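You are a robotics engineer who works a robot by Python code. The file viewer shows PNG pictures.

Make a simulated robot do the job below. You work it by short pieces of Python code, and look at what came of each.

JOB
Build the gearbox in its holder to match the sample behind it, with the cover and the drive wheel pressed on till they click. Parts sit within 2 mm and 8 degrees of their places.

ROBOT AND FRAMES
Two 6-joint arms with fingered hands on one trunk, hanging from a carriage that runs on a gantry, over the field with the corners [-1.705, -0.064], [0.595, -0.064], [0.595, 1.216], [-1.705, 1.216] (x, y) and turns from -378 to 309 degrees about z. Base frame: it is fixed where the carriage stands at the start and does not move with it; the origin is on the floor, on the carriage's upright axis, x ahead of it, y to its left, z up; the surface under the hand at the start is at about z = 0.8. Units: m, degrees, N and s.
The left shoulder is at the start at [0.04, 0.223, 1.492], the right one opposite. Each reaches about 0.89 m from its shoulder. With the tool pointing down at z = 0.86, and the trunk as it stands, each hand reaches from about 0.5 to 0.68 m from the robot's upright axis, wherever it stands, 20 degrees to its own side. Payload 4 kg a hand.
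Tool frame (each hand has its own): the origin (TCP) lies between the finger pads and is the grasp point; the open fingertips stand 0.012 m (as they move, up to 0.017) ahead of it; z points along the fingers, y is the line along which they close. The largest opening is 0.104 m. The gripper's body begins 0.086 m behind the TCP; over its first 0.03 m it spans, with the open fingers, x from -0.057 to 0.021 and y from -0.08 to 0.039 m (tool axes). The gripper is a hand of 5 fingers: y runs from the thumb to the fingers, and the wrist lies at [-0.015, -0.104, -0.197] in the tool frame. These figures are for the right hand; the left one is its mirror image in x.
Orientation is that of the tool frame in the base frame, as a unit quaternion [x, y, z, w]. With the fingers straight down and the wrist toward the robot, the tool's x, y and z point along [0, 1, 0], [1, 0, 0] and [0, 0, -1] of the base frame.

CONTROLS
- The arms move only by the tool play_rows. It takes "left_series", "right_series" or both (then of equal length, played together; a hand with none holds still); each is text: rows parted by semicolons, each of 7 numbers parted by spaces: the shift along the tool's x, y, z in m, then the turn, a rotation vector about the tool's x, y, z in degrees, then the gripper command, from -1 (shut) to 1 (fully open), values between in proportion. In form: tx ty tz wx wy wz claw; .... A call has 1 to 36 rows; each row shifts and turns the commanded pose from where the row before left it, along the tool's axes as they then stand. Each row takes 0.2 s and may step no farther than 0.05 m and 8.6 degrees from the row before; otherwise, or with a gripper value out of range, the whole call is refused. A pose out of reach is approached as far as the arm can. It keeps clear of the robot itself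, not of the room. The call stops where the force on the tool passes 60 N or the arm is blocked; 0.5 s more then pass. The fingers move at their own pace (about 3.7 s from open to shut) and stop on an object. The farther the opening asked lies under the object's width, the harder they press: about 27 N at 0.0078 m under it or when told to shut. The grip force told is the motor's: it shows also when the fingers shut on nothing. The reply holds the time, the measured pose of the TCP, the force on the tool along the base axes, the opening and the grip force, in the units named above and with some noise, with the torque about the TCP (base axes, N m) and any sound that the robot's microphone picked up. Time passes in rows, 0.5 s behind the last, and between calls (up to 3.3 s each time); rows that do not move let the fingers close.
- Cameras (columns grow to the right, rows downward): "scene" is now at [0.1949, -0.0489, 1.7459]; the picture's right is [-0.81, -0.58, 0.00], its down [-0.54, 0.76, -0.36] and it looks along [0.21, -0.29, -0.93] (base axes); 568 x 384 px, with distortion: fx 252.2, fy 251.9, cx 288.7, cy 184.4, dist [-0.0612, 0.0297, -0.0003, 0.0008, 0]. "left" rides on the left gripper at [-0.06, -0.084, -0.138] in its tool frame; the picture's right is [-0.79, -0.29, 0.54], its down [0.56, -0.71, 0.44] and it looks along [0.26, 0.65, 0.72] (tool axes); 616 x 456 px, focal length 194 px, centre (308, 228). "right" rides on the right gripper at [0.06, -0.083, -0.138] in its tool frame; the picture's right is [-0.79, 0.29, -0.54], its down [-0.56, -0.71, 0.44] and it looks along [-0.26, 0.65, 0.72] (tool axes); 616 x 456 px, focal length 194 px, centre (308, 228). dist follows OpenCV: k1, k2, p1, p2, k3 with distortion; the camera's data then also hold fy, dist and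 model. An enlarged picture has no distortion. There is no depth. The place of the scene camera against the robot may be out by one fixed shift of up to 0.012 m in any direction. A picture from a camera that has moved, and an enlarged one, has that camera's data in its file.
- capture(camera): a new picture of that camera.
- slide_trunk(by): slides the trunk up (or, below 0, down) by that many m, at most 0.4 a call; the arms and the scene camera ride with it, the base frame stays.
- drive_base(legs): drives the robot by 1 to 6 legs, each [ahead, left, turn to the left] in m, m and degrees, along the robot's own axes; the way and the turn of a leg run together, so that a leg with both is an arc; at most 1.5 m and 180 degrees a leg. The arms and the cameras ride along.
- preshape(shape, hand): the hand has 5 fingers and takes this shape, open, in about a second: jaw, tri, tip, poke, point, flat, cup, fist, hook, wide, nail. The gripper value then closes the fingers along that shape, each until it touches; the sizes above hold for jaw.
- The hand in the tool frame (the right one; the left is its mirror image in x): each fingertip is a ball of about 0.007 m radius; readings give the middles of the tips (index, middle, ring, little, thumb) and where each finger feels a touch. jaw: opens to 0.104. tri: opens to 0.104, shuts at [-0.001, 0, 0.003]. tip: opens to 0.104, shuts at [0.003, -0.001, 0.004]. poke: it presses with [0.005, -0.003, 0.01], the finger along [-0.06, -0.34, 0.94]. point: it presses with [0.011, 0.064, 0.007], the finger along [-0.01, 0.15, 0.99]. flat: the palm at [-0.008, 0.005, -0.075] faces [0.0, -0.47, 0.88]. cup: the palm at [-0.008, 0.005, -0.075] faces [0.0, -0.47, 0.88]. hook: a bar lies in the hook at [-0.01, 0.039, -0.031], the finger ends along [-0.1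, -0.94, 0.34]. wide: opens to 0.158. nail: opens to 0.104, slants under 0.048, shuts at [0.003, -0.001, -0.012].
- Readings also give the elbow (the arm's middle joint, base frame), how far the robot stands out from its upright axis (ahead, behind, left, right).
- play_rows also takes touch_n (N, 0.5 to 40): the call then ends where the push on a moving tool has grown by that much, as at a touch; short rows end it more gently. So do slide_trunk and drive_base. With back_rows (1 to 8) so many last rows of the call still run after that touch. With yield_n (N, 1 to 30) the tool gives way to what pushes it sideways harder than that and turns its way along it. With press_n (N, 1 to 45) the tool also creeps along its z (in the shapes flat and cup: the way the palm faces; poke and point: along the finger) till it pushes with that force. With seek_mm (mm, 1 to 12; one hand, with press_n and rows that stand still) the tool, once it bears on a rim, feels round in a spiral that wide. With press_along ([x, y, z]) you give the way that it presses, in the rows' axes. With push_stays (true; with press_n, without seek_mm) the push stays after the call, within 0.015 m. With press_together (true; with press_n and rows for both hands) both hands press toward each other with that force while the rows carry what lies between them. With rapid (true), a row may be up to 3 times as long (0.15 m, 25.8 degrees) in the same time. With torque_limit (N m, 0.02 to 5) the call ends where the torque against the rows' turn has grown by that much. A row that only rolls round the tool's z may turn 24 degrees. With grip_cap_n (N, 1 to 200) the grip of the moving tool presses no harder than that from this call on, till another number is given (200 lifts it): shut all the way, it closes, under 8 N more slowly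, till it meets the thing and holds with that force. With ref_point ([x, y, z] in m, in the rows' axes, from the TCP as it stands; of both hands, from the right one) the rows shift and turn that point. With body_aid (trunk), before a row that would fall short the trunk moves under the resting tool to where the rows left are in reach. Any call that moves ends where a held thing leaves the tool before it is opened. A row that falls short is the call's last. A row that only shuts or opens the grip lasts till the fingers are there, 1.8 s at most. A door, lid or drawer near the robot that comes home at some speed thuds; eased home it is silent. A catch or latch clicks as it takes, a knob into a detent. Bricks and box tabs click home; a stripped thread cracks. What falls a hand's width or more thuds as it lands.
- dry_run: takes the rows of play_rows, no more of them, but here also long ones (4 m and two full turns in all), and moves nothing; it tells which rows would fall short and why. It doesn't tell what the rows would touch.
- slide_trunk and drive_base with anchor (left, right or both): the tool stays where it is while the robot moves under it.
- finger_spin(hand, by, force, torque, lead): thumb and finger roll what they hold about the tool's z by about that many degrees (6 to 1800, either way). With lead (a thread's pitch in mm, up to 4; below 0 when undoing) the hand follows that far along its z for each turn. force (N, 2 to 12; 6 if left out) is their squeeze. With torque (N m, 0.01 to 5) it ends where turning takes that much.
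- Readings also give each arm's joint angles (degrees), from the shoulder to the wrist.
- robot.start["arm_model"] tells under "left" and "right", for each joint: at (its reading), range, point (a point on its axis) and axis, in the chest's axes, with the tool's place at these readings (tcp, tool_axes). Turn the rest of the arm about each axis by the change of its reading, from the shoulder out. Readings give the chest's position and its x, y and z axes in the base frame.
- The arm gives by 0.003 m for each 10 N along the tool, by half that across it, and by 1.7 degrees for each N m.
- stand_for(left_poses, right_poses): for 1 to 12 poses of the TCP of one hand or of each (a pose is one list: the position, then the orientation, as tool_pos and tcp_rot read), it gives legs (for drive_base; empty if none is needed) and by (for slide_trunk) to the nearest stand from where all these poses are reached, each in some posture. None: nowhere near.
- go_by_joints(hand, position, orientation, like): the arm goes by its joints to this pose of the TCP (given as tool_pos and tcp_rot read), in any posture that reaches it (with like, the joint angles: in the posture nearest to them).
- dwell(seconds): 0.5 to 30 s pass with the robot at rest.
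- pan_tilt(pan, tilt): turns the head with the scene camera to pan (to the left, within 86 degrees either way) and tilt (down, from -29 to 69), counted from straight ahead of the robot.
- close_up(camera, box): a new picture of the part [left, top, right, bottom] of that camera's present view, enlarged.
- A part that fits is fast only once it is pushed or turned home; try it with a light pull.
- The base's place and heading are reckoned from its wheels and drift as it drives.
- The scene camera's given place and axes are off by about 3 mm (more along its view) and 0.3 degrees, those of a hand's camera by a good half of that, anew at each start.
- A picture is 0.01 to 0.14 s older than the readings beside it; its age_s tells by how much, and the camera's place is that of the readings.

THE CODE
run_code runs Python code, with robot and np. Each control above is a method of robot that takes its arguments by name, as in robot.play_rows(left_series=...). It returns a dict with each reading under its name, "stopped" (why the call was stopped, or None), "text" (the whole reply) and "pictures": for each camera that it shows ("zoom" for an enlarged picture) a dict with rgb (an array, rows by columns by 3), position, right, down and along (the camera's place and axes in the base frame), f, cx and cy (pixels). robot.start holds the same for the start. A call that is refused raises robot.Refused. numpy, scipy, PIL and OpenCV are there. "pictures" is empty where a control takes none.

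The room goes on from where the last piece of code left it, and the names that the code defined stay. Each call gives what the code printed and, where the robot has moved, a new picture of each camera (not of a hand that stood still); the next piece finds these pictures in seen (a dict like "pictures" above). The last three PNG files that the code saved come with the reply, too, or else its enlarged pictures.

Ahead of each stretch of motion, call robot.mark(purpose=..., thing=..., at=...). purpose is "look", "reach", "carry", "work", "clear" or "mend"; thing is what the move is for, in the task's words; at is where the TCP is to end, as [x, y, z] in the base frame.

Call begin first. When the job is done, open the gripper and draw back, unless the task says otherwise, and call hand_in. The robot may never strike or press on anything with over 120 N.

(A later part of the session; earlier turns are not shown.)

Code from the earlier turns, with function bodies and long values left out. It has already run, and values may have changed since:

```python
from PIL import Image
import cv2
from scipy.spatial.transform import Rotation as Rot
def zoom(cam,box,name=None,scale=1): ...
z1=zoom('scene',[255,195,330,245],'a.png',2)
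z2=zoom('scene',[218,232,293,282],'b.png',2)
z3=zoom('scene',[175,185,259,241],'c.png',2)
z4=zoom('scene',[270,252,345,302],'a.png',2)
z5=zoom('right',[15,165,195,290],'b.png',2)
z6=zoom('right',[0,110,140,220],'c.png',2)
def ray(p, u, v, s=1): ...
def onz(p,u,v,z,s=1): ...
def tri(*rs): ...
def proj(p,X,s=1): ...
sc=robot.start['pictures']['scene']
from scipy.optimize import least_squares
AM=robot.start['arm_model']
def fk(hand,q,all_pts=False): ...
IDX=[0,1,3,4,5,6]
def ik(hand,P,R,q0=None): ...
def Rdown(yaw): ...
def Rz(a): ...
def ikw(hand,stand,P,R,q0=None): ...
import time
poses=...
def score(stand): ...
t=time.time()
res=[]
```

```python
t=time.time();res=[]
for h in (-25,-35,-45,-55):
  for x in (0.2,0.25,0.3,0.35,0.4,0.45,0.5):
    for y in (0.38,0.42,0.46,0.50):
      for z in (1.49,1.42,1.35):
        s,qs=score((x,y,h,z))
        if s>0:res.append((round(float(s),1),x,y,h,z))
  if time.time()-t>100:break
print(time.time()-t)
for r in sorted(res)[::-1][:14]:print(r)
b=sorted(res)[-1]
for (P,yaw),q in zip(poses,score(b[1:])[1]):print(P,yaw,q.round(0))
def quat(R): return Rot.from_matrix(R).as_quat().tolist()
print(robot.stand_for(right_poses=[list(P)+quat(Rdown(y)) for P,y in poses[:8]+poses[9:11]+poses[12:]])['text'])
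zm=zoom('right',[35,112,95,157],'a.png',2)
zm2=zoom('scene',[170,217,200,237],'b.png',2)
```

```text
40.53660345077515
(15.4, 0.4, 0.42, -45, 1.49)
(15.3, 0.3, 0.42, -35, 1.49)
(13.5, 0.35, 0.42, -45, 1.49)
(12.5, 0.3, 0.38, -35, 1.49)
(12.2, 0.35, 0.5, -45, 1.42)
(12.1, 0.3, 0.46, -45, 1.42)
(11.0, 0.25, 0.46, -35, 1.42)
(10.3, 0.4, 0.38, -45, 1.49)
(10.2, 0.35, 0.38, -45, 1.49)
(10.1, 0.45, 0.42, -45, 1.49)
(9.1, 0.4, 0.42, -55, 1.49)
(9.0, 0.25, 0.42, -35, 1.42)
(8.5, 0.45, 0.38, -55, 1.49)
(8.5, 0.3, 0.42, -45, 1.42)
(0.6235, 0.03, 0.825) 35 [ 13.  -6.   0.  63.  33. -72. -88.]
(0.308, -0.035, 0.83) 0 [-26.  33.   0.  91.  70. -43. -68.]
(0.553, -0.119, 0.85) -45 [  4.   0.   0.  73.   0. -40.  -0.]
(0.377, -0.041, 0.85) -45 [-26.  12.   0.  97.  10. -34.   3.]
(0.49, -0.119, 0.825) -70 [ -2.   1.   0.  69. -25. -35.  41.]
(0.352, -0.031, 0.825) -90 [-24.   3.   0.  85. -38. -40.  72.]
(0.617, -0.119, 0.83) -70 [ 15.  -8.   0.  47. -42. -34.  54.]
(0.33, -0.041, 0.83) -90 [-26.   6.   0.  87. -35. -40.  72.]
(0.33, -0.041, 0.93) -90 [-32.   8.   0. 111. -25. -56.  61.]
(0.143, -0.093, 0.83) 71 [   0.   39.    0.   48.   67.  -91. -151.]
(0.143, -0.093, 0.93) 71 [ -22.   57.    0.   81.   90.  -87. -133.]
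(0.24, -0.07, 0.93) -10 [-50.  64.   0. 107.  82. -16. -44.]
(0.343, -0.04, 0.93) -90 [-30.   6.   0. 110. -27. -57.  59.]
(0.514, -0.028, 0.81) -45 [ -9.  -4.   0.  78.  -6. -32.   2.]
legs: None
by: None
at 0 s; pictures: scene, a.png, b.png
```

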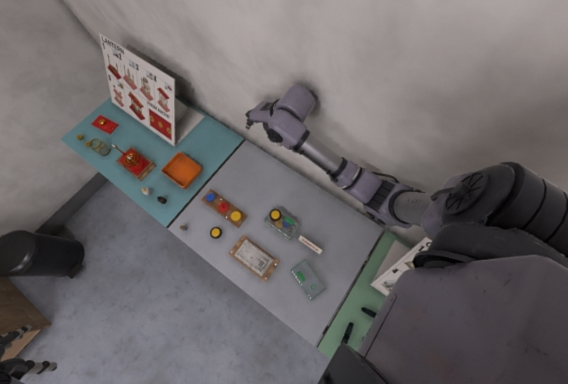

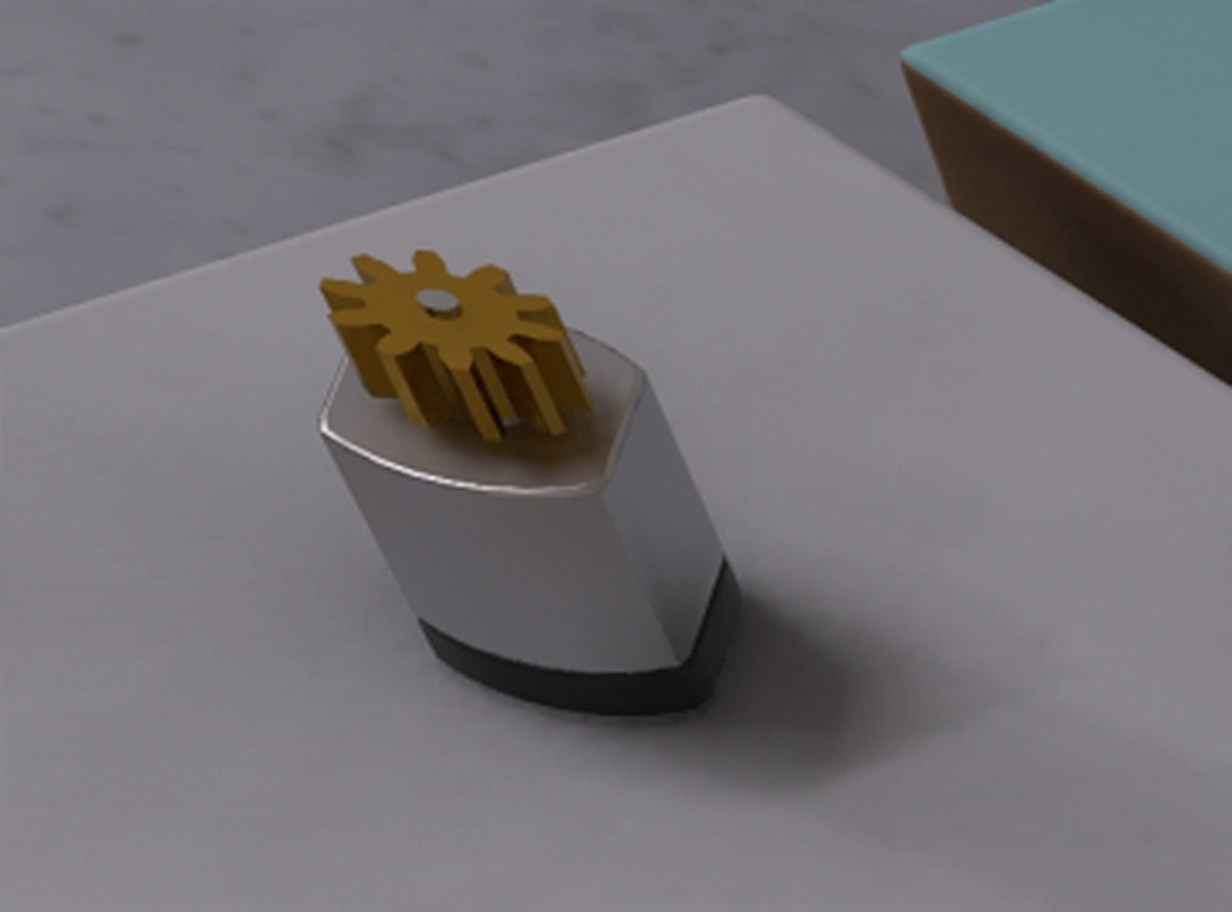

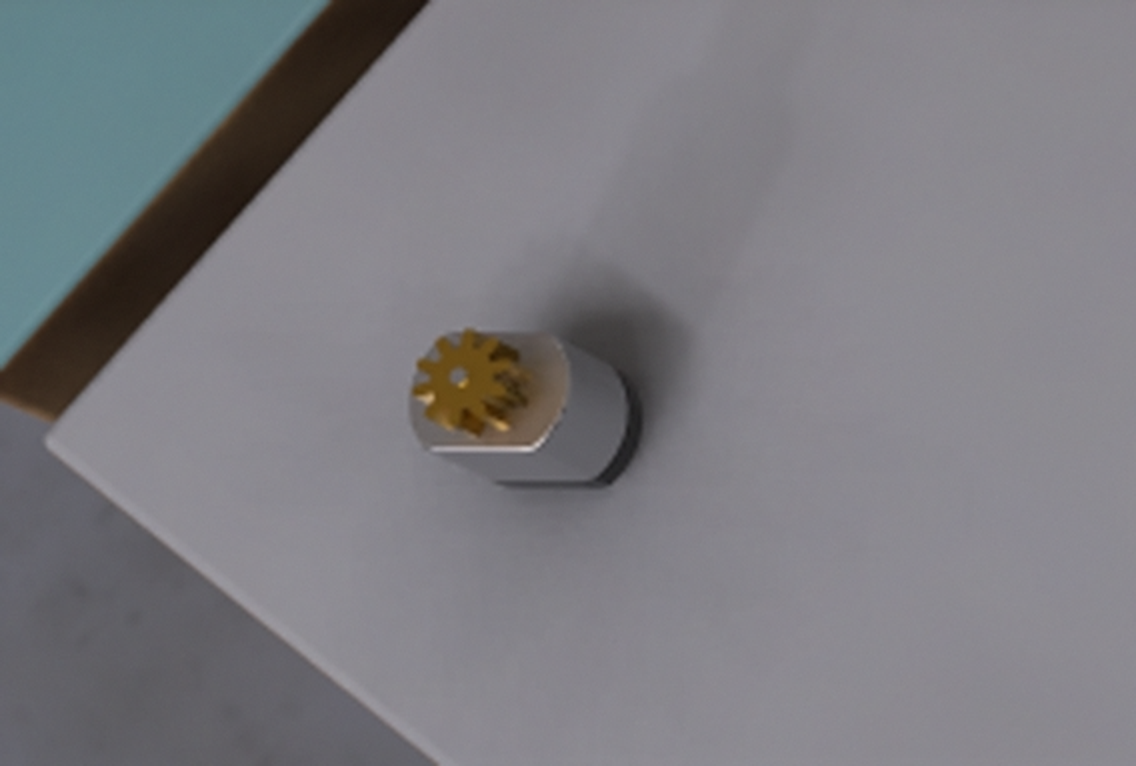

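```python
def rows_between(P0,R0,P1,R1,g0,g1=None,step=0.04,ang=8.0,n=None):
    g1=g0 if g1 is None else g1
    P0=np.array(P0,float);P1=np.array(P1,float)
    rv=Rot.from_matrix(R0.T@R1).as_rotvec()
    if n is None: n=max(1,int(np.ceil(max(np.linalg.norm(P1-P0)/step,np.degrees(np.linalg.norm(rv))/ang))))
    rows=[];R=R0.copy()
    for i in range(n):
        d=R.T@(P1-P0)/n
        rows.append(list(d)+list(np.degrees(rv)/n)+[g0+(g1-g0)*(i+1)/n])
        R=R@Rot.from_rotvec(rv/n).as_matrix()
    return rows
def fmt(rows): return '; '.join(' '.join('%.5f'%v for v in r) for r in rows)
P0=np.array(robot.start['right_tool_pos']);R0=Rot.from_quat(robot.start['right_tcp_rot']).as_matrix()
poses[0]=((0.6235,0.03,0.825),-55)
def dry(stand):
    x,y,h,z=stand
    for P,yaw in poses:
        Pl=Rz(-h)@(np.array(P)-[x,y,z])+[0,0,1.492]
        r=robot.dry_run(right_series=fmt(rows_between(P0,R0,Pl,Rdown(yaw-h),1,n=6)))
        print(P,yaw,ikw('right',stand,P,Rdown(yaw))[0].round(0),r['text'][:260].replace('\n',' '))
dry((0.4,0.44,-45,1.47))
```

```text
(0.6235, 0.03, 0.825) -55 [ -3. -19.   0.  70. -38. -34.  28.] right hand would fall short: row 5, 6 (row 5: the arm would meet the robot's body; short by 0.054 m and 2.0 degrees; the last pose is in reach with the trunk moved by 0.05 m; with body_aid the robot looks for a place from which the rows are in reach) right fin
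(0.308, -0.035, 0.83) 0 [-26.  36.   0.  93.  72. -44. -65.] every row is in reach right fingertips at the last pose, as now bent (base frame): [[0.306, -0.352, 0.848], [0.321, -0.366, 0.847], [0.336, -0.381, 0.851], [0.35, -0.401, 0.869], [0.231, -0.442, 0.849]]
(0.553, -0.119, 0.85) -45 [  5.   2.   0.  75.   3. -43.  -1.] every row is in reach right fingertips at the last pose, as now bent (base frame): [[0.563, -0.276, 0.869], [0.564, -0.297, 0.868], [0.564, -0.318, 0.872], [0.56, -0.342, 0.89], [0.446, -0.287, 0.87]]
(0.377, -0.041, 0.85) -45 [-25.  15.   0. 100.  12. -37.   4.] every row is in reach right fingertips at the last pose, as now bent (base frame): [[0.384, -0.345, 0.868], [0.385, -0.366, 0.867], [0.385, -0.387, 0.871], [0.381, -0.411, 0.889], [0.267, -0.356, 0.869]]
(0.49, -0.119, 0.825) -70 [ -0.   2.   0.  72. -20. -39.  38.] every row is in reach right fingertips at the last pose, as now bent (base frame): [[0.518, -0.346, 0.844], [0.51, -0.365, 0.843], [0.501, -0.384, 0.847], [0.487, -0.404, 0.865], [0.407, -0.306, 0.845]]
(0.352, -0.031, 0.825) -90 [-24.   5.   0.  89. -33. -44.  68.] every row is in reach right fingertips at the last pose, as now bent (base frame): [[0.35, -0.4, 0.844], [0.336, -0.416, 0.843], [0.321, -0.43, 0.847], [0.301, -0.445, 0.865], [0.259, -0.325, 0.845]]
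(0.617, -0.119, 0.83) -70 [ 16.  -7.   0.  51. -36. -37.  49.] every row is in reach right fingertips at the last pose, as now bent (base frame): [[0.608, -0.256, 0.849], [0.6, -0.276, 0.848], [0.591, -0.295, 0.852], [0.577, -0.315, 0.87], [0.497, -0.217, 0.85]]
(0.33, -0.041, 0.83) -90 [-25.   8.   0.  90. -30. -44.  68.] every row is in reach right fingertips at the last pose, as now bent (base frame): [[0.341, -0.423, 0.848], [0.327, -0.438, 0.847], [0.312, -0.453, 0.851], [0.292, -0.467, 0.869], [0.251, -0.348, 0.849]]
(0.33, -0.041, 0.93) -90 [-30.  12.   0. 113. -22. -61.  60.] every row is in reach right fingertips at the last pose, as now bent (base frame): [[0.341, -0.423, 0.948], [0.327, -0.438, 0.947], [0.312, -0.453, 0.951], [0.292, -0.467, 0.969], [0.251, -0.348, 0.949]]
(0.143, -0.093, 0.83) 71 [   2.   41.    0.   48.   68.  -93. -151.] every row is in reach right fingertips at the last pose, as now bent (base frame): [[0.162, -0.511, 0.848], [0.18, -0.501, 0.847], [0.199, -0.492, 0.851], [0.222, -0.485, 0.869], [0.223, -0.611, 0.849]]
(0.143, -0.093, 0.93) 71 [ -20.   60.    0.   79.   93.  -89. -133.] every row is in reach right fingertips at the last pose, as now bent (base frame): [[0.162, -0.511, 0.948], [0.18, -0.501, 0.947], [0.199, -0.492, 0.951], [0.222, -0.485, 0.969], [0.223, -0.612, 0.949]]
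(0.24, -0.07, 0.93) -10 [-53.  73.   0. 108.  92. -10. -46.] every row is in reach right fingertips at the last pose, as now bent (base frame): [[0.29, -0.431, 0.948], [0.303, -0.448, 0.947], [0.315, -0.465, 0.951], [0.326, -0.487, 0.969], [0.201, -0.507, 0.949]]
(0.343, -0.04, 0.93) -90 [-29.   9.   0. 113. -23. -61.  58.] every row is in reach right fingertips at the last pose, as now bent (base frame): [[0.35, -0.413, 0.948], [0.335, -0.428, 0.947], [0.321, -0.443, 0.951], [0.301, -0.457, 0.969], [0.259, -0.338, 0.949]]
(0.514, -0.028, 0.81) -45 [ -8.  -3.   0.  81.  -3. -36.   1.] every row is in reach right fingertips at the last pose, as now bent (base frame): [[0.472, -0.239, 0.829], [0.473, -0.26, 0.828], [0.473, -0.281, 0.832], [0.469, -0.305, 0.85], [0.355, -0.25, 0.83]]
at 0 s; pictures: scene
```

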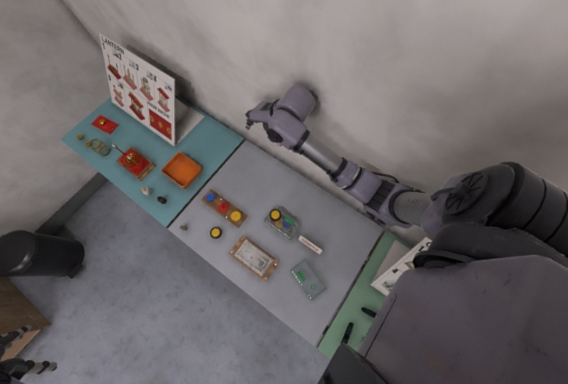

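```python
def score(stand):
    w=1e9;qs=[]
    for k,(P,yaw) in enumerate(poses):
        q,e,mg=ikw('right',stand,P,Rdown(yaw))
        if e>1: return -e,None
        w=min(w,mg,abs(q[5]) if k!=11 else 99,q[3]-20,(q[1]+14)*2);qs.append(q)
    return w,qs
t=time.time();res=[]
for h in (-15,-22,-30,-37,-45):
  for x in (0.25,0.3,0.35,0.4,0.45):
    for y in (0.40,0.44,0.48,0.52):
      for z in (1.49,1.42):
        s,qs=score((x,y,h,z))
        if s>0:res.append((round(float(s),1),x,y,h,z))
print(time.time()-t)
for r in sorted(res)[::-1][:14]:print(r)
b=sorted(res)[-1]
def dry(stand):
    x,y,h,z=stand
    for P,yaw in poses:
        Pl=Rz(-h)@(np.array(P)-[x,y,z])+[0,0,1.492]
        r=robot.dry_run(right_series=fmt(rows_between(P0,R0,Pl,Rdown(yaw-h),1,n=6)))
        print(P,yaw,ikw('right',stand,P,Rdown(yaw))[0].round(0),r['text'].split('right fingertips')[0].replace('\n',' '))
dry(b[1:])
```

```text
28.083800792694092
(4.8, 0.3, 0.52, -37, 1.42)
(4.5, 0.3, 0.44, -30, 1.49)
(2.2, 0.3, 0.48, -30, 1.49)
(0.6235, 0.03, 0.825) -55 [ 13. -12.   0.  64. -32. -44.  34.] right hand would fall short: row 6 (row 6: the arm would meet the robot's body; short by 0.007 m and 1.0 degrees; the last pose is in reach with the trunk moved by 0.05 m; with body_aid the robot looks for a place from which the rows are in reach) 
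(0.308, -0.035, 0.83) 0 [-19.  42.   0.  94.  69. -45. -50.] every row is in reach 
(0.553, -0.119, 0.85) -45 [ 20.   8.   0.  64.   4. -46.   6.] every row is in reach 
(0.377, -0.041, 0.85) -45 [-15.  21.   0.  99.  11. -47.  15.] every row is in reach 
(0.49, -0.119, 0.825) -70 [ 13.   8.   0.  64. -16. -47.  41.] every row is in reach 
(0.352, -0.031, 0.825) -90 [-13.   9.   0.  91. -25. -59.  66.] every row is in reach 
(0.617, -0.119, 0.83) -70 [ 35.  -0.   0.  31. -33. -38.  54.] every row is in reach 
(0.33, -0.041, 0.83) -90 [-15.  13.   0.  92. -22. -59.  67.] every row is in reach 
(0.33, -0.041, 0.93) -90 [-17.  18.   0. 112. -15. -76.  63.] every row is in reach 
(0.143, -0.093, 0.83) 71 [   8.   45.    0.   46.   72.  -97. -143.] every row is in reach 
(0.143, -0.093, 0.93) 71 [ -12.   64.    0.   75.   98.  -93. -126.] every row is in reach 
(0.24, -0.07, 0.93) -10 [-61.  83.   0. 101.  22.   6.  37.] every row is in reach 
(0.343, -0.04, 0.93) -90 [-15.  16.   0. 111. -17. -77.  61.] every row is in reach 
(0.514, -0.028, 0.81) -45 [  4.   3.   0.  77.  -3. -44.  10.] every row is in reach
at 0 s; pictures: scene
```

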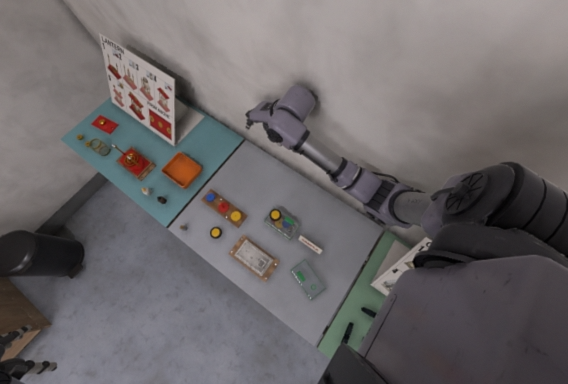

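```python
rc=robot.start['pictures']['right'];lc=robot.start['pictures']['left']
print('cabinet floor corner',onz(sc,50,323,0),onz(rc,40,82,0),onz(rc,105,68,0),onz(rc,0,52,0))
print('bin',onz(sc,80,262,0),'wall floor',onz(sc,100,180,0),onz(lc,330,192,0),onz(lc,420,128,0))
allposes=poses
poses=[((0.6235,0.03,0.825),-55),((0.6235,0.03,0.90),-55),((0.6235,0.03,0.825),35),((0.308,-0.035,0.83),0),((0.553,-0.119,0.85),-45),((0.377,-0.041,0.85),-45),
((0.49,-0.119,0.825),-90),((0.352,-0.031,0.825),-90),((0.617,-0.119,0.83),-70),((0.33,-0.041,0.83),-90),((0.33,-0.041,0.93),-90),
((0.343,-0.04,0.93),-90),((0.514,-0.028,0.81),-45)]
t=time.time();res=[]
for h in (-10,-20,-30):
  for x in (0.2,0.25,0.3,0.35,0.4):
    for y in (0.36,0.40,0.44,0.48):
      for z in (1.49,1.42):
        s,qs=score((x,y,h,z))
        if s>0:res.append((round(float(s),1),x,y,h,z,[round(float(v),1) for v in ikw('right',(x,y,h,z),(0.143,-0.093,0.83),Rdown(71))[1:]]))
print(time.time()-t)
for r in sorted(res)[::-1][:20]:print(r)
```

```text
cabinet floor corner [1.2659 1.0355 0.    ] [1.2482 1.0298 0.    ] [1.6292 1.0435 0.    ] [1.2677 1.2333 0.    ]
bin [1.4168 0.6932 0.    ] wall floor [1.7874 0.2147 0.    ] [1.7995 0.4753 0.    ] [ 1.7752 -0.3634  0.    ]
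16.62873673439026
(18.7, 0.3, 0.48, -20, 1.49, [0.0, 17.9])
(17.3, 0.25, 0.48, -20, 1.42, [0.0, 29.6])
(17.1, 0.4, 0.48, -30, 1.49, [11.6, 5.5])
(15.7, 0.35, 0.48, -20, 1.49, [4.6, 6.1])
(15.6, 0.2, 0.4, -10, 1.49, [0.0, 23.7])
(14.9, 0.2, 0.48, -20, 1.42, [0.0, 36.1])
(13.0, 0.3, 0.44, -20, 1.49, [0.0, 27.2])
(12.6, 0.35, 0.44, -20, 1.49, [0.0, 18.3])
(12.4, 0.2, 0.44, -10, 1.49, [0.0, 30.4])
(12.3, 0.2, 0.4, -10, 1.42, [0.0, 4.9])
(11.7, 0.2, 0.44, -10, 1.42, [0.0, 10.3])
(11.4, 0.3, 0.48, -10, 1.49, [1.4, 6.0])
(11.1, 0.35, 0.48, -30, 1.49, [2.9, 9.4])
(10.4, 0.25, 0.44, -20, 1.49, [0.0, 34.8])
(10.4, 0.25, 0.4, -10, 1.49, [0.0, 19.9])
(9.4, 0.25, 0.48, -10, 1.49, [0.0, 19.5])
(9.2, 0.25, 0.44, -10, 1.49, [0.0, 26.5])
(9.0, 0.4, 0.48, -30, 1.42, [0.0, 21.6])
(8.8, 0.3, 0.44, -20, 1.42, [0.0, 15.2])
(8.0, 0.2, 0.48, -10, 1.42, [0.0, 18.1])
at 0 s; pictures: none, as the robot has not moved
```

```python
poses=poses+allposes[9:12]+[((0.617,-0.119,0.83),-90),((0.617,-0.119,0.83),-40)]
dry((0.29,0.47,-20,1.492))
print()
dry((0.27,0.48,-20,1.43))
```

```text
(0.6235, 0.03, 0.825) -55 [  3.  -2.   0.  62. -38. -39.  59.] every row is in reach 
(0.6235, 0.03, 0.9) -55 [ -1.  -4.   0.  82. -30. -53.  46.] every row is in reach 
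(0.6235, 0.03, 0.825) 35 [ 14.  13.   0.  59.  51. -60. -77.] every row is in reach 
(0.308, -0.035, 0.83) 0 [-39.  41.   0.  90.  80. -19. -54.] every row is in reach 
(0.553, -0.119, 0.85) -45 [  0.  18.   0.  68.   0. -35.  30.] every row is in reach 
(0.377, -0.041, 0.85) -45 [-33.  23.   0.  90. -12. -27.  52.] every row is in reach 
(0.49, -0.119, 0.825) -90 [  0.  13.   0.  61. -28. -51.  87.] every row is in reach 
(0.352, -0.031, 0.825) -90 [-27.  13.   0.  84. -32. -51.  96.] every row is in reach 
(0.617, -0.119, 0.83) -70 [ 17.  10.   0.  41. -31. -37.  71.] every row is in reach 
(0.33, -0.041, 0.83) -90 [-30.  15.   0.  85. -30. -50.  97.] every row is in reach 
(0.33, -0.041, 0.93) -90 [-39.  23.   0. 109. -21. -66.  94.] every row is in reach 
(0.343, -0.04, 0.93) -90 [-36.  21.   0. 109. -22. -67.  91.] every row is in reach 
(0.514, -0.028, 0.81) -45 [-10.  10.   0.  72. -15. -30.  41.] every row is in reach 
(0.143, -0.093, 0.83) 71 [ -19.   48.    0.   44.   98.  -77. -149.] every row is in reach 
(0.143, -0.093, 0.93) 71 [ -53.   71.    0.   75.  130.  -60. -143.] every row is in reach 
(0.24, -0.07, 0.93) -10 [-66.  59.   0.  96.  34.  10.  15.] right hand would fall short: row 5, 6 (row 5: the arm can't take that pose from this posture; short by 0.052 m and 1.0 degrees; the last pose is in reach with the trunk moved by 0.05 m; with body_aid the robot looks for a place from which the rows are in reach) 
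(0.617, -0.119, 0.83) -90 [ 24.   7.   0.  30. -39. -46.  93.] every row is in reach 
(0.617, -0.119, 0.83) -40 [ 14.  14.   0.  49.   2. -28.  19.] every row is in reach 

(0.6235, 0.03, 0.825) -55 [  3.  -3.   0.  75. -31. -50.  48.] every row is in reach 
(0.6235, 0.03, 0.9) -55 [  2.  -4.   0.  91. -27. -63.  40.] every row is in reach 
(0.6235, 0.03, 0.825) 35 [ 13.  15.   0.  72.  49. -68. -68.] every row is in reach 
(0.308, -0.035, 0.83) 0 [-47.  50.   0. 102.  62. -15. -27.] every row is in reach 
(0.553, -0.119, 0.85) -45 [  0.  21.   0.  79.   4. -47.  29.] every row is in reach 
(0.377, -0.041, 0.85) -45 [-36.  29.   0. 103.  -6. -37.  53.] every row is in reach 
(0.49, -0.119, 0.825) -90 [ -0.  15.   0.  74. -22. -63.  80.] every row is in reach 
(0.352, -0.031, 0.825) -90 [-29.  15.   0.  97. -26. -62.  89.] every row is in reach 
(0.617, -0.119, 0.83) -70 [ 16.  10.   0.  56. -23. -50.  61.] every row is in reach 
(0.33, -0.041, 0.83) -90 [-32.  19.   0.  99. -23. -62.  92.] every row is in reach 
(0.33, -0.041, 0.93) -90 [-39.  30.   0. 120. -14. -78.  93.] every row is in reach 
(0.343, -0.04, 0.93) -90 [-36.  28.   0. 120. -15. -79.  90.] every row is in reach 
(0.514, -0.028, 0.81) -45 [-11.  12.   0.  86.  -9. -43.  36.] every row is in reach 
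(0.143, -0.093, 0.83) 71 [ -35.   60.    0.   66.  112.  -70. -139.] every row is in reach 
(0.143, -0.093, 0.93) 71 [ -66.   88.    0.   75.  155.  -60. -153.] right hand would fall short: row 3, 4, 5, 6 (row 3: the arm can't take that pose from this posture; short by 0.06 m and 11.0 degrees; the last pose is in reach with the trunk moved by 0.05 m; with body_aid the robot looks for a place from which the rows are in reach) 
(0.24, -0.07, 0.93) -10 [-66.  65.   0.  91.  17.  18.  39.] right hand would fall short: row 4, 5, 6 (row 4: the arm can't take that pose from this posture; short by 0.044 m and 1.0 degrees; the last pose is in reach with the trunk moved by 0.1 m; with body_aid the robot looks for a place from which the rows are in reach) 
(0.617, -0.119, 0.83) -90 [ 22.   8.   0.  48. -32. -59.  82.] every row is in reach 
(0.617, -0.119, 0.83) -40 [ 13.  16.   0.  63.   4. -41.  19.] every row is in reach
at 0 s; pictures: scene
```

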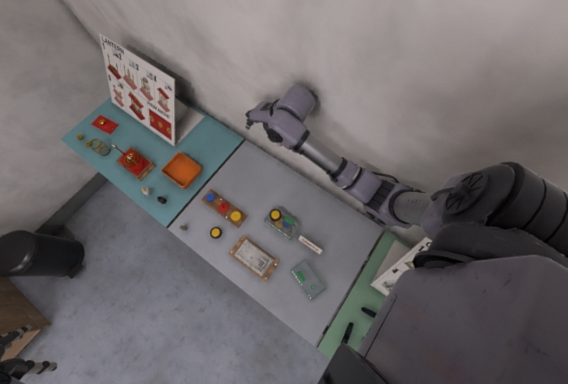

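```python
def zoom_at(cam,X,half,name=None,scale=2,full=None):
    if full is None: full=robot.capture(camera=cam)['pictures'][cam]
    H,W=full['rgb'].shape[:2]
    u,v=proj(full,np.array(X,float))[0]; hv=half*H/W
    u=np.clip(u,half,W-half);v=np.clip(v,hv,H-hv)
    return zoom(cam,[int(round(u-half)),int(round(v-hv)),int(round(u+half)),int(round(v+hv))],name,scale)
A0={}
for n,X,hf in [('holder',(0.343,-0.04,0.81),40),('holder_in',(0.343,-0.04,0.81),22),('sample',(0.335,-0.2,0.82),28),('cover',(0.143,-0.093,0.82),34),('board',(0.553,-0.119,0.82),34),('wheel',(0.514,-0.028,0.81),16)]:
    A0[n]=zoom_at('scene',X,hf,full=sc)
Image.fromarray(A0['holder_in']['rgb']).resize((1136,766),Image.LANCZOS).save('a.png')
poses+= [((0.308,-0.035,0.90),0)]
dry((0.31,0.48,-26,1.492))
```

```text
(0.6235, 0.03, 0.825) -55 [  5.  -5.   0.  60. -38. -36.  53.] every row is in reach 
(0.6235, 0.03, 0.9) -55 [  1.  -7.   0.  80. -30. -50.  40.] every row is in reach 
(0.6235, 0.03, 0.825) 35 [ 18.  10.   0.  54.  49. -63. -82.] every row is in reach 
(0.308, -0.035, 0.83) 0 [-33.  40.   0.  87.  81. -27. -59.] every row is in reach 
(0.553, -0.119, 0.85) -45 [  5.  15.   0.  65.   3. -35.  21.] every row is in reach 
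(0.377, -0.041, 0.85) -45 [-28.  22.   0.  90.  -3. -28.  37.] every row is in reach 
(0.49, -0.119, 0.825) -90 [  4.  11.   0.  57. -30. -48.  83.] every row is in reach 
(0.352, -0.031, 0.825) -90 [-24.  12.   0.  82. -32. -49.  90.] every row is in reach 
(0.617, -0.119, 0.83) -70 [ 22.   7.   0.  35. -35. -33.  68.] every row is in reach 
(0.33, -0.041, 0.83) -90 [-26.  15.   0.  83. -30. -48.  91.] every row is in reach 
(0.33, -0.041, 0.93) -90 [-34.  22.   0. 108. -20. -64.  86.] every row is in reach 
(0.343, -0.04, 0.93) -90 [-32.  20.   0. 107. -21. -65.  84.] every row is in reach 
(0.514, -0.028, 0.81) -45 [ -6.   8.   0.  70. -11. -30.  30.] every row is in reach 
(0.143, -0.093, 0.83) 71 [  -4.   45.    0.   33.   85.  -84. -155.] every row is in reach 
(0.143, -0.093, 0.93) 71 [ -39.   67.    0.   73.  116.  -70. -138.] every row is in reach 
(0.24, -0.07, 0.93) -10 [-63.  60.   0.  96.  23.   7.  24.] every row is in reach 
(0.617, -0.119, 0.83) -90 [ 29.   5.   0.  22. -45. -42.  94.] every row is in reach 
(0.617, -0.119, 0.83) -40 [ 19.  11.   0.  44.   4. -27.  11.] every row is in reach 
(0.308, -0.035, 0.9) 0 [-46.  52.   0. 103.  70. -18. -36.] every row is in reach
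at 0 s; pictures: scene, a.png
```

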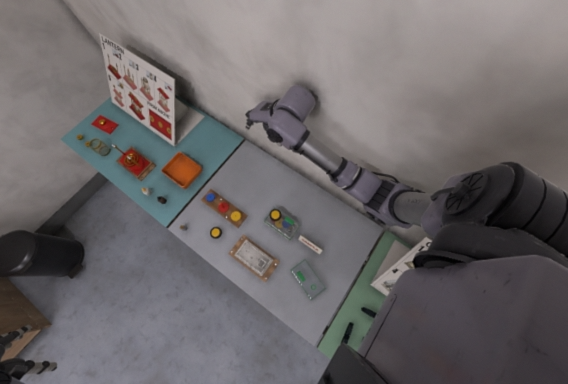

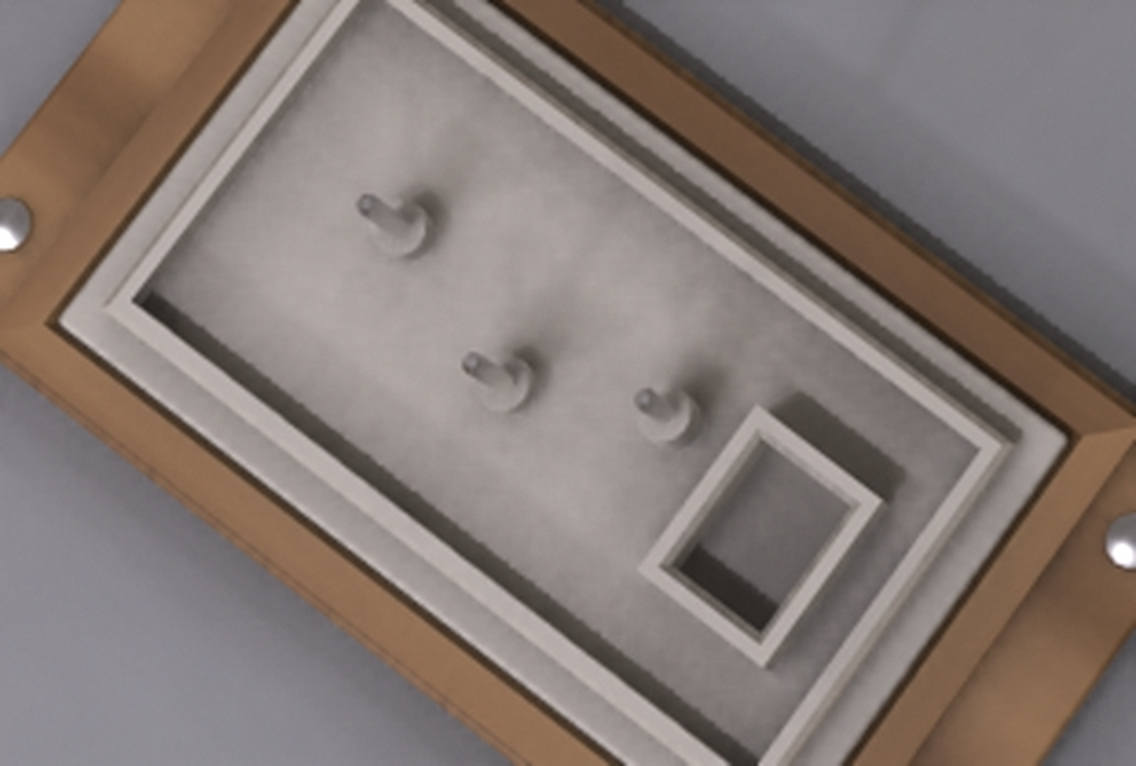

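```python
robot.mark(purpose='reach',thing='motor',at=[0.62,-0.07,1.064])
r=robot.drive_base(legs=[[0.208,0.5346,-26]])
print(r['text']); last=r
```

```text
time_s: 3.5
left_tool_pos: [1.0345, 0.5883, 1.0648]
left_tcp_rot: [0.847, 0.531, 0.0, 0.0]
left_force: [0.2, 0.3, 0.7]
left_torque: [-0.02, 0.02, 0.03]
left_gripper_width: 0.1037
left_gripper_force: 0.0
left_shape: jaw
left_fingertips: [[-0.0113, 0.0586, 0.0026], [0.01, 0.059, 0.0045], [0.0306, 0.0583, -0.0001], [0.0545, 0.0551, -0.0183], [0.0008, -0.0598, 0.0022]]
left_joint angles: [21.7, 22.1, 0.0, 83.5, 22.9, -68.6, -2.6]
left_elbow: [0.636, 0.7007, 1.2067]
right_tool_pos: [0.6218, -0.0784, 1.0634]
right_tcp_rot: [0.847, 0.531, 0.0, 0.0]
right_force: [0.2, -0.5, 0.4]
right_torque: [0.0, 0.0, 0.03]
right_gripper_width: 0.1036
right_gripper_force: 0.0
right_shape: jaw
right_fingertips: [[0.0114, 0.0579, 0.0022], [-0.0097, 0.0593, 0.0038], [-0.0314, 0.0591, 0.0], [-0.0546, 0.0548, -0.0184], [0.0003, -0.059, 0.0023]]
right_joint angles: [6.1, 17.5, 0.0, 106.7, 15.5, -75.1, 5.1]
right_elbow: [0.2699, 0.1237, 1.1672]
trunk travel left (down, up): [-0.665, 0.135]
robot x, y, heading: [0.3151, 0.4665, -25.7]
stands out: [0.668, 0.094, 0.487, 0.418]
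chest position: [0.3164, 0.4641, 1.4923]
chest axes: [[0.8999, -0.436, 0.0], [0.436, 0.8999, 0.0001], [-0.0001, -0.0001, 1.0]]
head pan, tilt: [-54.5, 68.9]
at 4 s; pictures: scene, right, left
```

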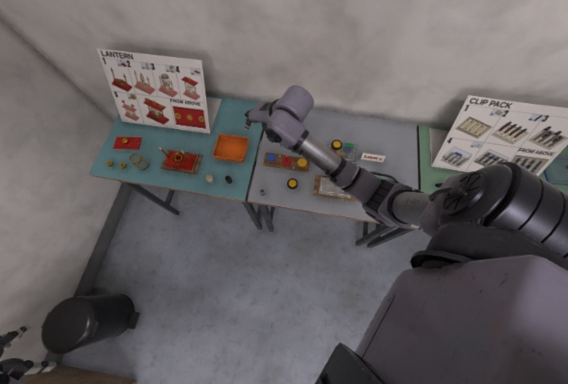

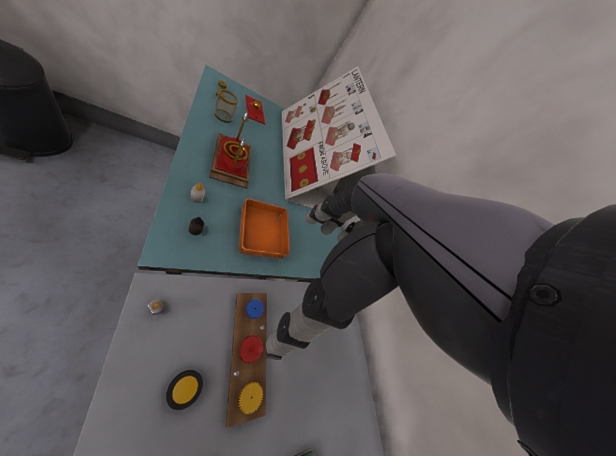

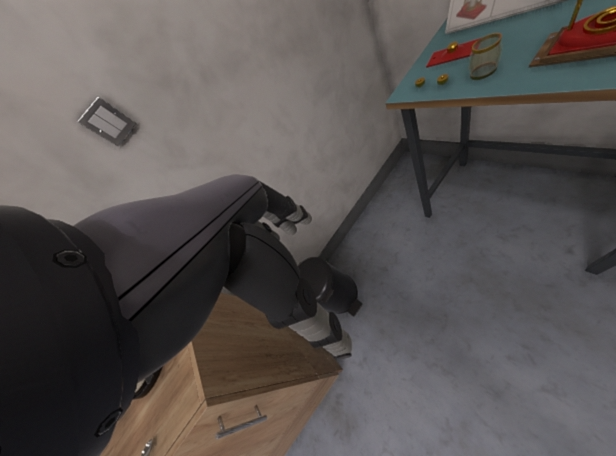

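```python
for i in range(4):
    r=robot.capture(camera='right');p=r['pictures']['right']
    print(p['position'],p['along'],p['right'],r.get('right_tool_pos'),r['text'][:100])
s1=seen['scene'];h1=seen['right']
print(s1['position'],s1['along'],h1['position'])
B={}
B['sample']=zoom_at('scene',(0.335,-0.2,0.825),22,'a.png',full=s1)
B['board']=zoom_at('scene',(0.553,-0.08,0.82),36,'b.png',full=s1)
B['holder']=zoom_at('scene',(0.343,-0.04,0.81),30,'c.png',full=s1)
B['motor']=zoom_at('scene',(0.6235,0.03,0.82),15,full=s1)
H1={}
H1['board']=zoom_at('right',(0.553,-0.119,0.82),100,full=h1)
H1['motor']=zoom_at('right',(0.6235,0.03,0.82),30,full=h1)
H1['wheel']=zoom_at('right',(0.514,-0.028,0.81),40,full=h1)
for n,X in [('blue',(0.6167,-0.119,0.828)),('red',(0.553,-0.119,0.84)),('yellow',(0.4896,-0.119,0.826))]:
    H1[n]=zoom_at('right',X,30,full=h1)
```

```text
[0.5743 0.0137 1.2018] [ 0.4706 -0.5141 -0.7171] [-0.0853 -0.8354  0.5429] None taken
[0.5743 0.0137 1.2018] [ 0.4706 -0.5141 -0.7171] [-0.0853 -0.8354  0.5429] None taken
[0.5743 0.0137 1.2018] [ 0.4706 -0.5141 -0.7171] [-0.0853 -0.8354  0.5429] None taken
[0.5743 0.0137 1.2018] [ 0.4706 -0.5141 -0.7171] [-0.0853 -0.8354  0.5429] None taken
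[0.4706 0.3357 1.7459] [ 0.0603 -0.3548 -0.933 ] [0.5743 0.0137 1.2018]
at 4 s; pictures: a.png, b.png, c.png
```

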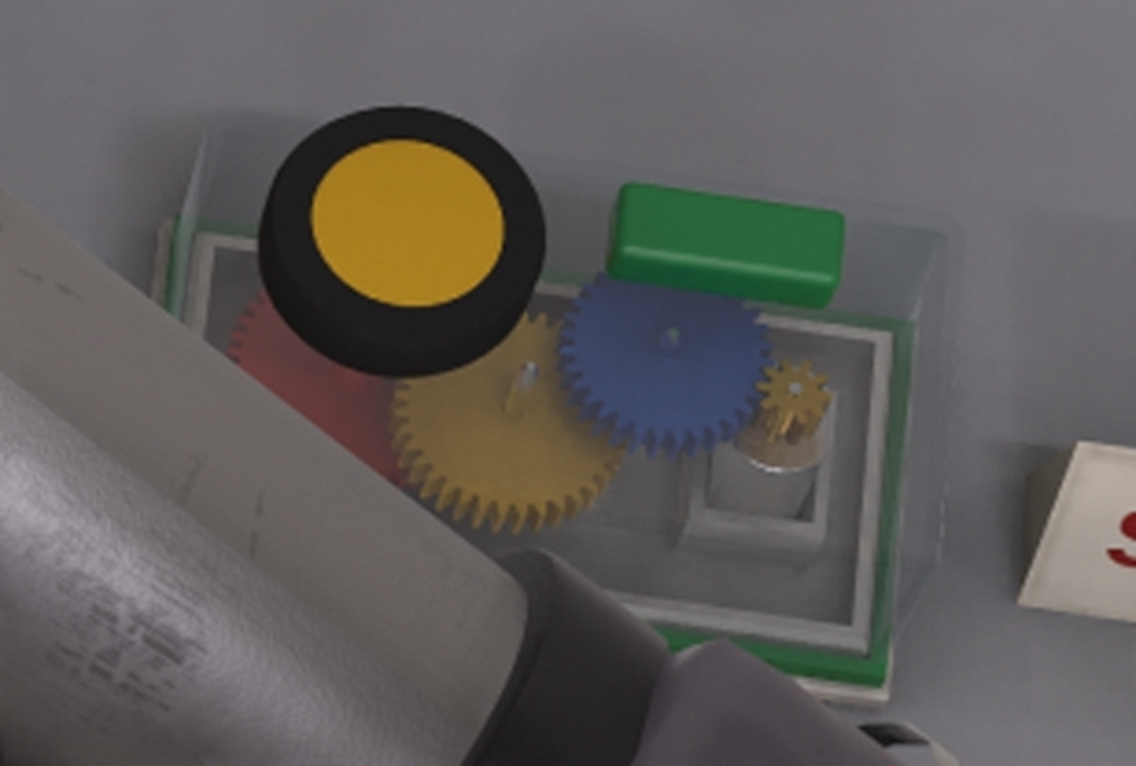

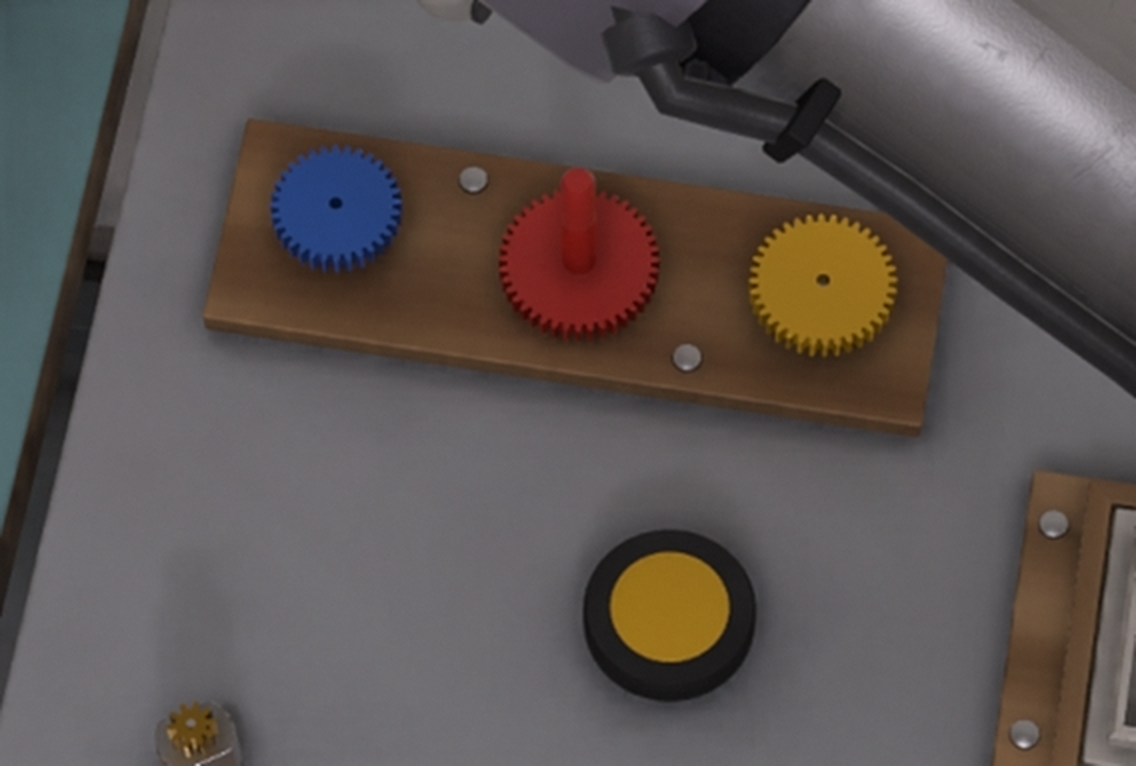

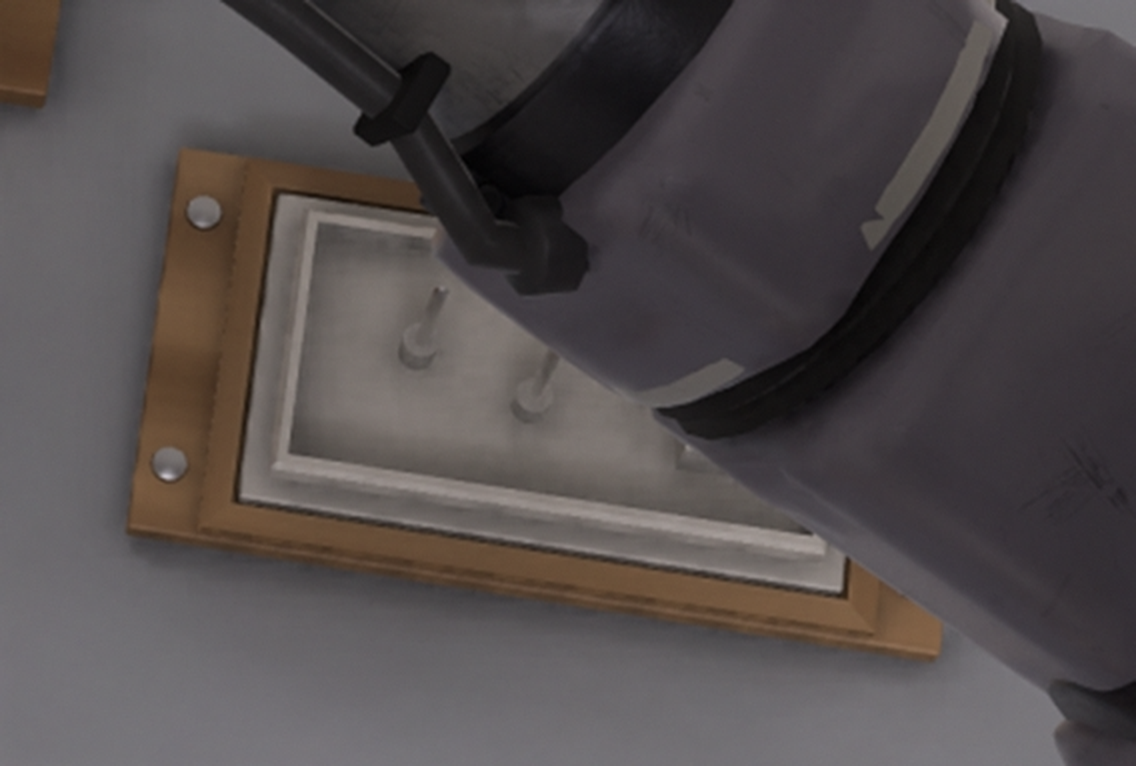

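```python
def save(p,name,s=2):
    im=Image.fromarray(p['rgb']);im.resize((im.width*s,im.height*s),Image.LANCZOS).save(name)
def mosaic(ps,name,cols=2):
    ims=[p['rgb'] if isinstance(p,dict) else p for p in ps]
    while len(ims)%cols: ims.append(np.zeros_like(ims[0]))
    Image.fromarray(np.vstack([np.hstack(ims[i:i+cols]) for i in range(0,len(ims),cols)])).save(name)
mosaic([H1[k] for k in('motor','blue','red','yellow')],'a.png')
save(H1['board'],'b.png')
def T(n,*a):
    X,res=tri(*[ray(*x,2) for x in a]);print(n,X,np.array(res)*1000);return X
bb=B['board'];bh=B['holder'];bs=B['sample']
T('blue',(z3,482,166),(bb,335,203));T('yellow',(z3,824,418),(bb,823,280));T('redtop',(z3,621,257),(bb,577,181));T('motor',(z3,88,567),(bb,191,722));T('wheel',(z3,552,639),(bb,669,606))
T('board c1',(z3,357,205),(bb,205,318));T('board c4',(z3,854,577),(bb,921,426));T('red disc',(z3,660,300),(bb,579,258))
T('screw1',(z2,369,99),(bh,203,212));T('screw2',(z2,218,297),(bh,169,464))
T('hold c',(z2,391,35),(bh,182,149));T('hold c',(z2,161,329),(bh,127,526))
T('plate c',(z2,432,111),(bh,277,194));T('plate c',(z2,248,354),(bh,239,501));T('plate c',(z2,666,675),(bh,843,593))
T('rim in',(z2,433,159),(bh,318,222));T('rim in',(z2,295,343),(bh,290,453))
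T('pin red',(z2,430,284),(bh,441,290));T('boss red',(z2,449,297),(bh,419,341))
print('sample')
T('wheel',(z1,308,300),(bs,408,222));T('blue pin',(z1,474,429),(bs,673,334));T('motor',(z1,530,497),(bs,795,388));T('yel pin',(z1,376,412),(bs,531,370))
T('green',(z1,479,329),(bs,626,184));T('green',(z1,594,409),(bs,842,213));T('plate',(z1,535,697),(bs,886,694));T('rim in',(z1,526,650),(bs,853,625));T('rim in',(z1,660,469),(bs,876,343))
T('pocket out',(z1,534,583),(bs,826,533));T('pocket out',(z1,463,535),(bs,686,519))
T('blue c',(z1,475,430),(bs,665,352));T('yel c',(z1,381,425),(bs,512,412))
```

```text
blue [ 0.6207 -0.1201  0.821 ] [0.5859 0.5859]
yellow [ 0.492  -0.1203  0.8191] [0.5808 0.5808]
redtop [ 0.5564 -0.1202  0.8538] [0.6724 0.6724]
motor [0.6263 0.0305 0.8314] [0.7564 0.7564]
wheel [ 0.5171 -0.0283  0.8081] [0.7419 0.7419]
board c1 [ 0.6512 -0.0909  0.8017] [0.323 0.323]
board c4 [ 0.461  -0.0911  0.8024] [0.7121 0.7121]
red disc [ 0.5562 -0.1204  0.81  ] [0.6449 0.6449]
screw1 [ 0.4235 -0.0691  0.8025] [0.851 0.851]
screw2 [ 0.4232 -0.0109  0.8024] [0.8864 0.8864]
hold c [ 0.4298 -0.0846  0.799 ] [0.7293 0.7293]
hold c [0.4301 0.0032 0.7997] [0.7035 0.7035]
plate c [ 0.4086 -0.0758  0.8033] [0.6238 0.6238]
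plate c [ 0.408  -0.0047  0.8042] [0.5838 0.5838]
plate c [ 0.2812 -0.0057  0.8038] [0.6563 0.6563]
rim in [ 0.3994 -0.0669  0.8118] [0.9814 0.9814]
rim in [ 0.399  -0.0138  0.8122] [1.0167 1.0167]
pin red [ 0.3752 -0.0434  0.8416] [0.7472 0.7472]
boss red [ 0.3754 -0.0435  0.8121] [0.7457 0.7457]
sample
wheel [ 0.3654 -0.2043  0.8606] [0.6242 0.6242]
blue pin [ 0.3184 -0.2064  0.8353] [0.6886 0.6886]
motor [ 0.298  -0.2011  0.8332] [0.6825 0.6825]
yel pin [ 0.3402 -0.1959  0.8354] [0.7189 0.7189]
green [ 0.3301 -0.2249  0.8476] [0.7814 0.7814]
green [ 0.296  -0.2246  0.8488] [0.684 0.684]
plate [ 0.2723 -0.1673  0.7988] [0.8344 0.8344]
rim in [ 0.2801 -0.1743  0.8071] [0.9787 0.9787]
rim in [ 0.2792 -0.2312  0.8002] [0.6437 0.6437]
pocket out [ 0.2871 -0.1877  0.8122] [0.5042 0.5042]
pocket out [ 0.3089 -0.1879  0.8092] [0.9271 0.9271]
blue c [ 0.3186 -0.2072  0.8285] [0.2417 0.2417]
yel c [ 0.3401 -0.1968  0.8196] [1.0209 1.0209]
at 4 s; pictures: a.png, b.png
```

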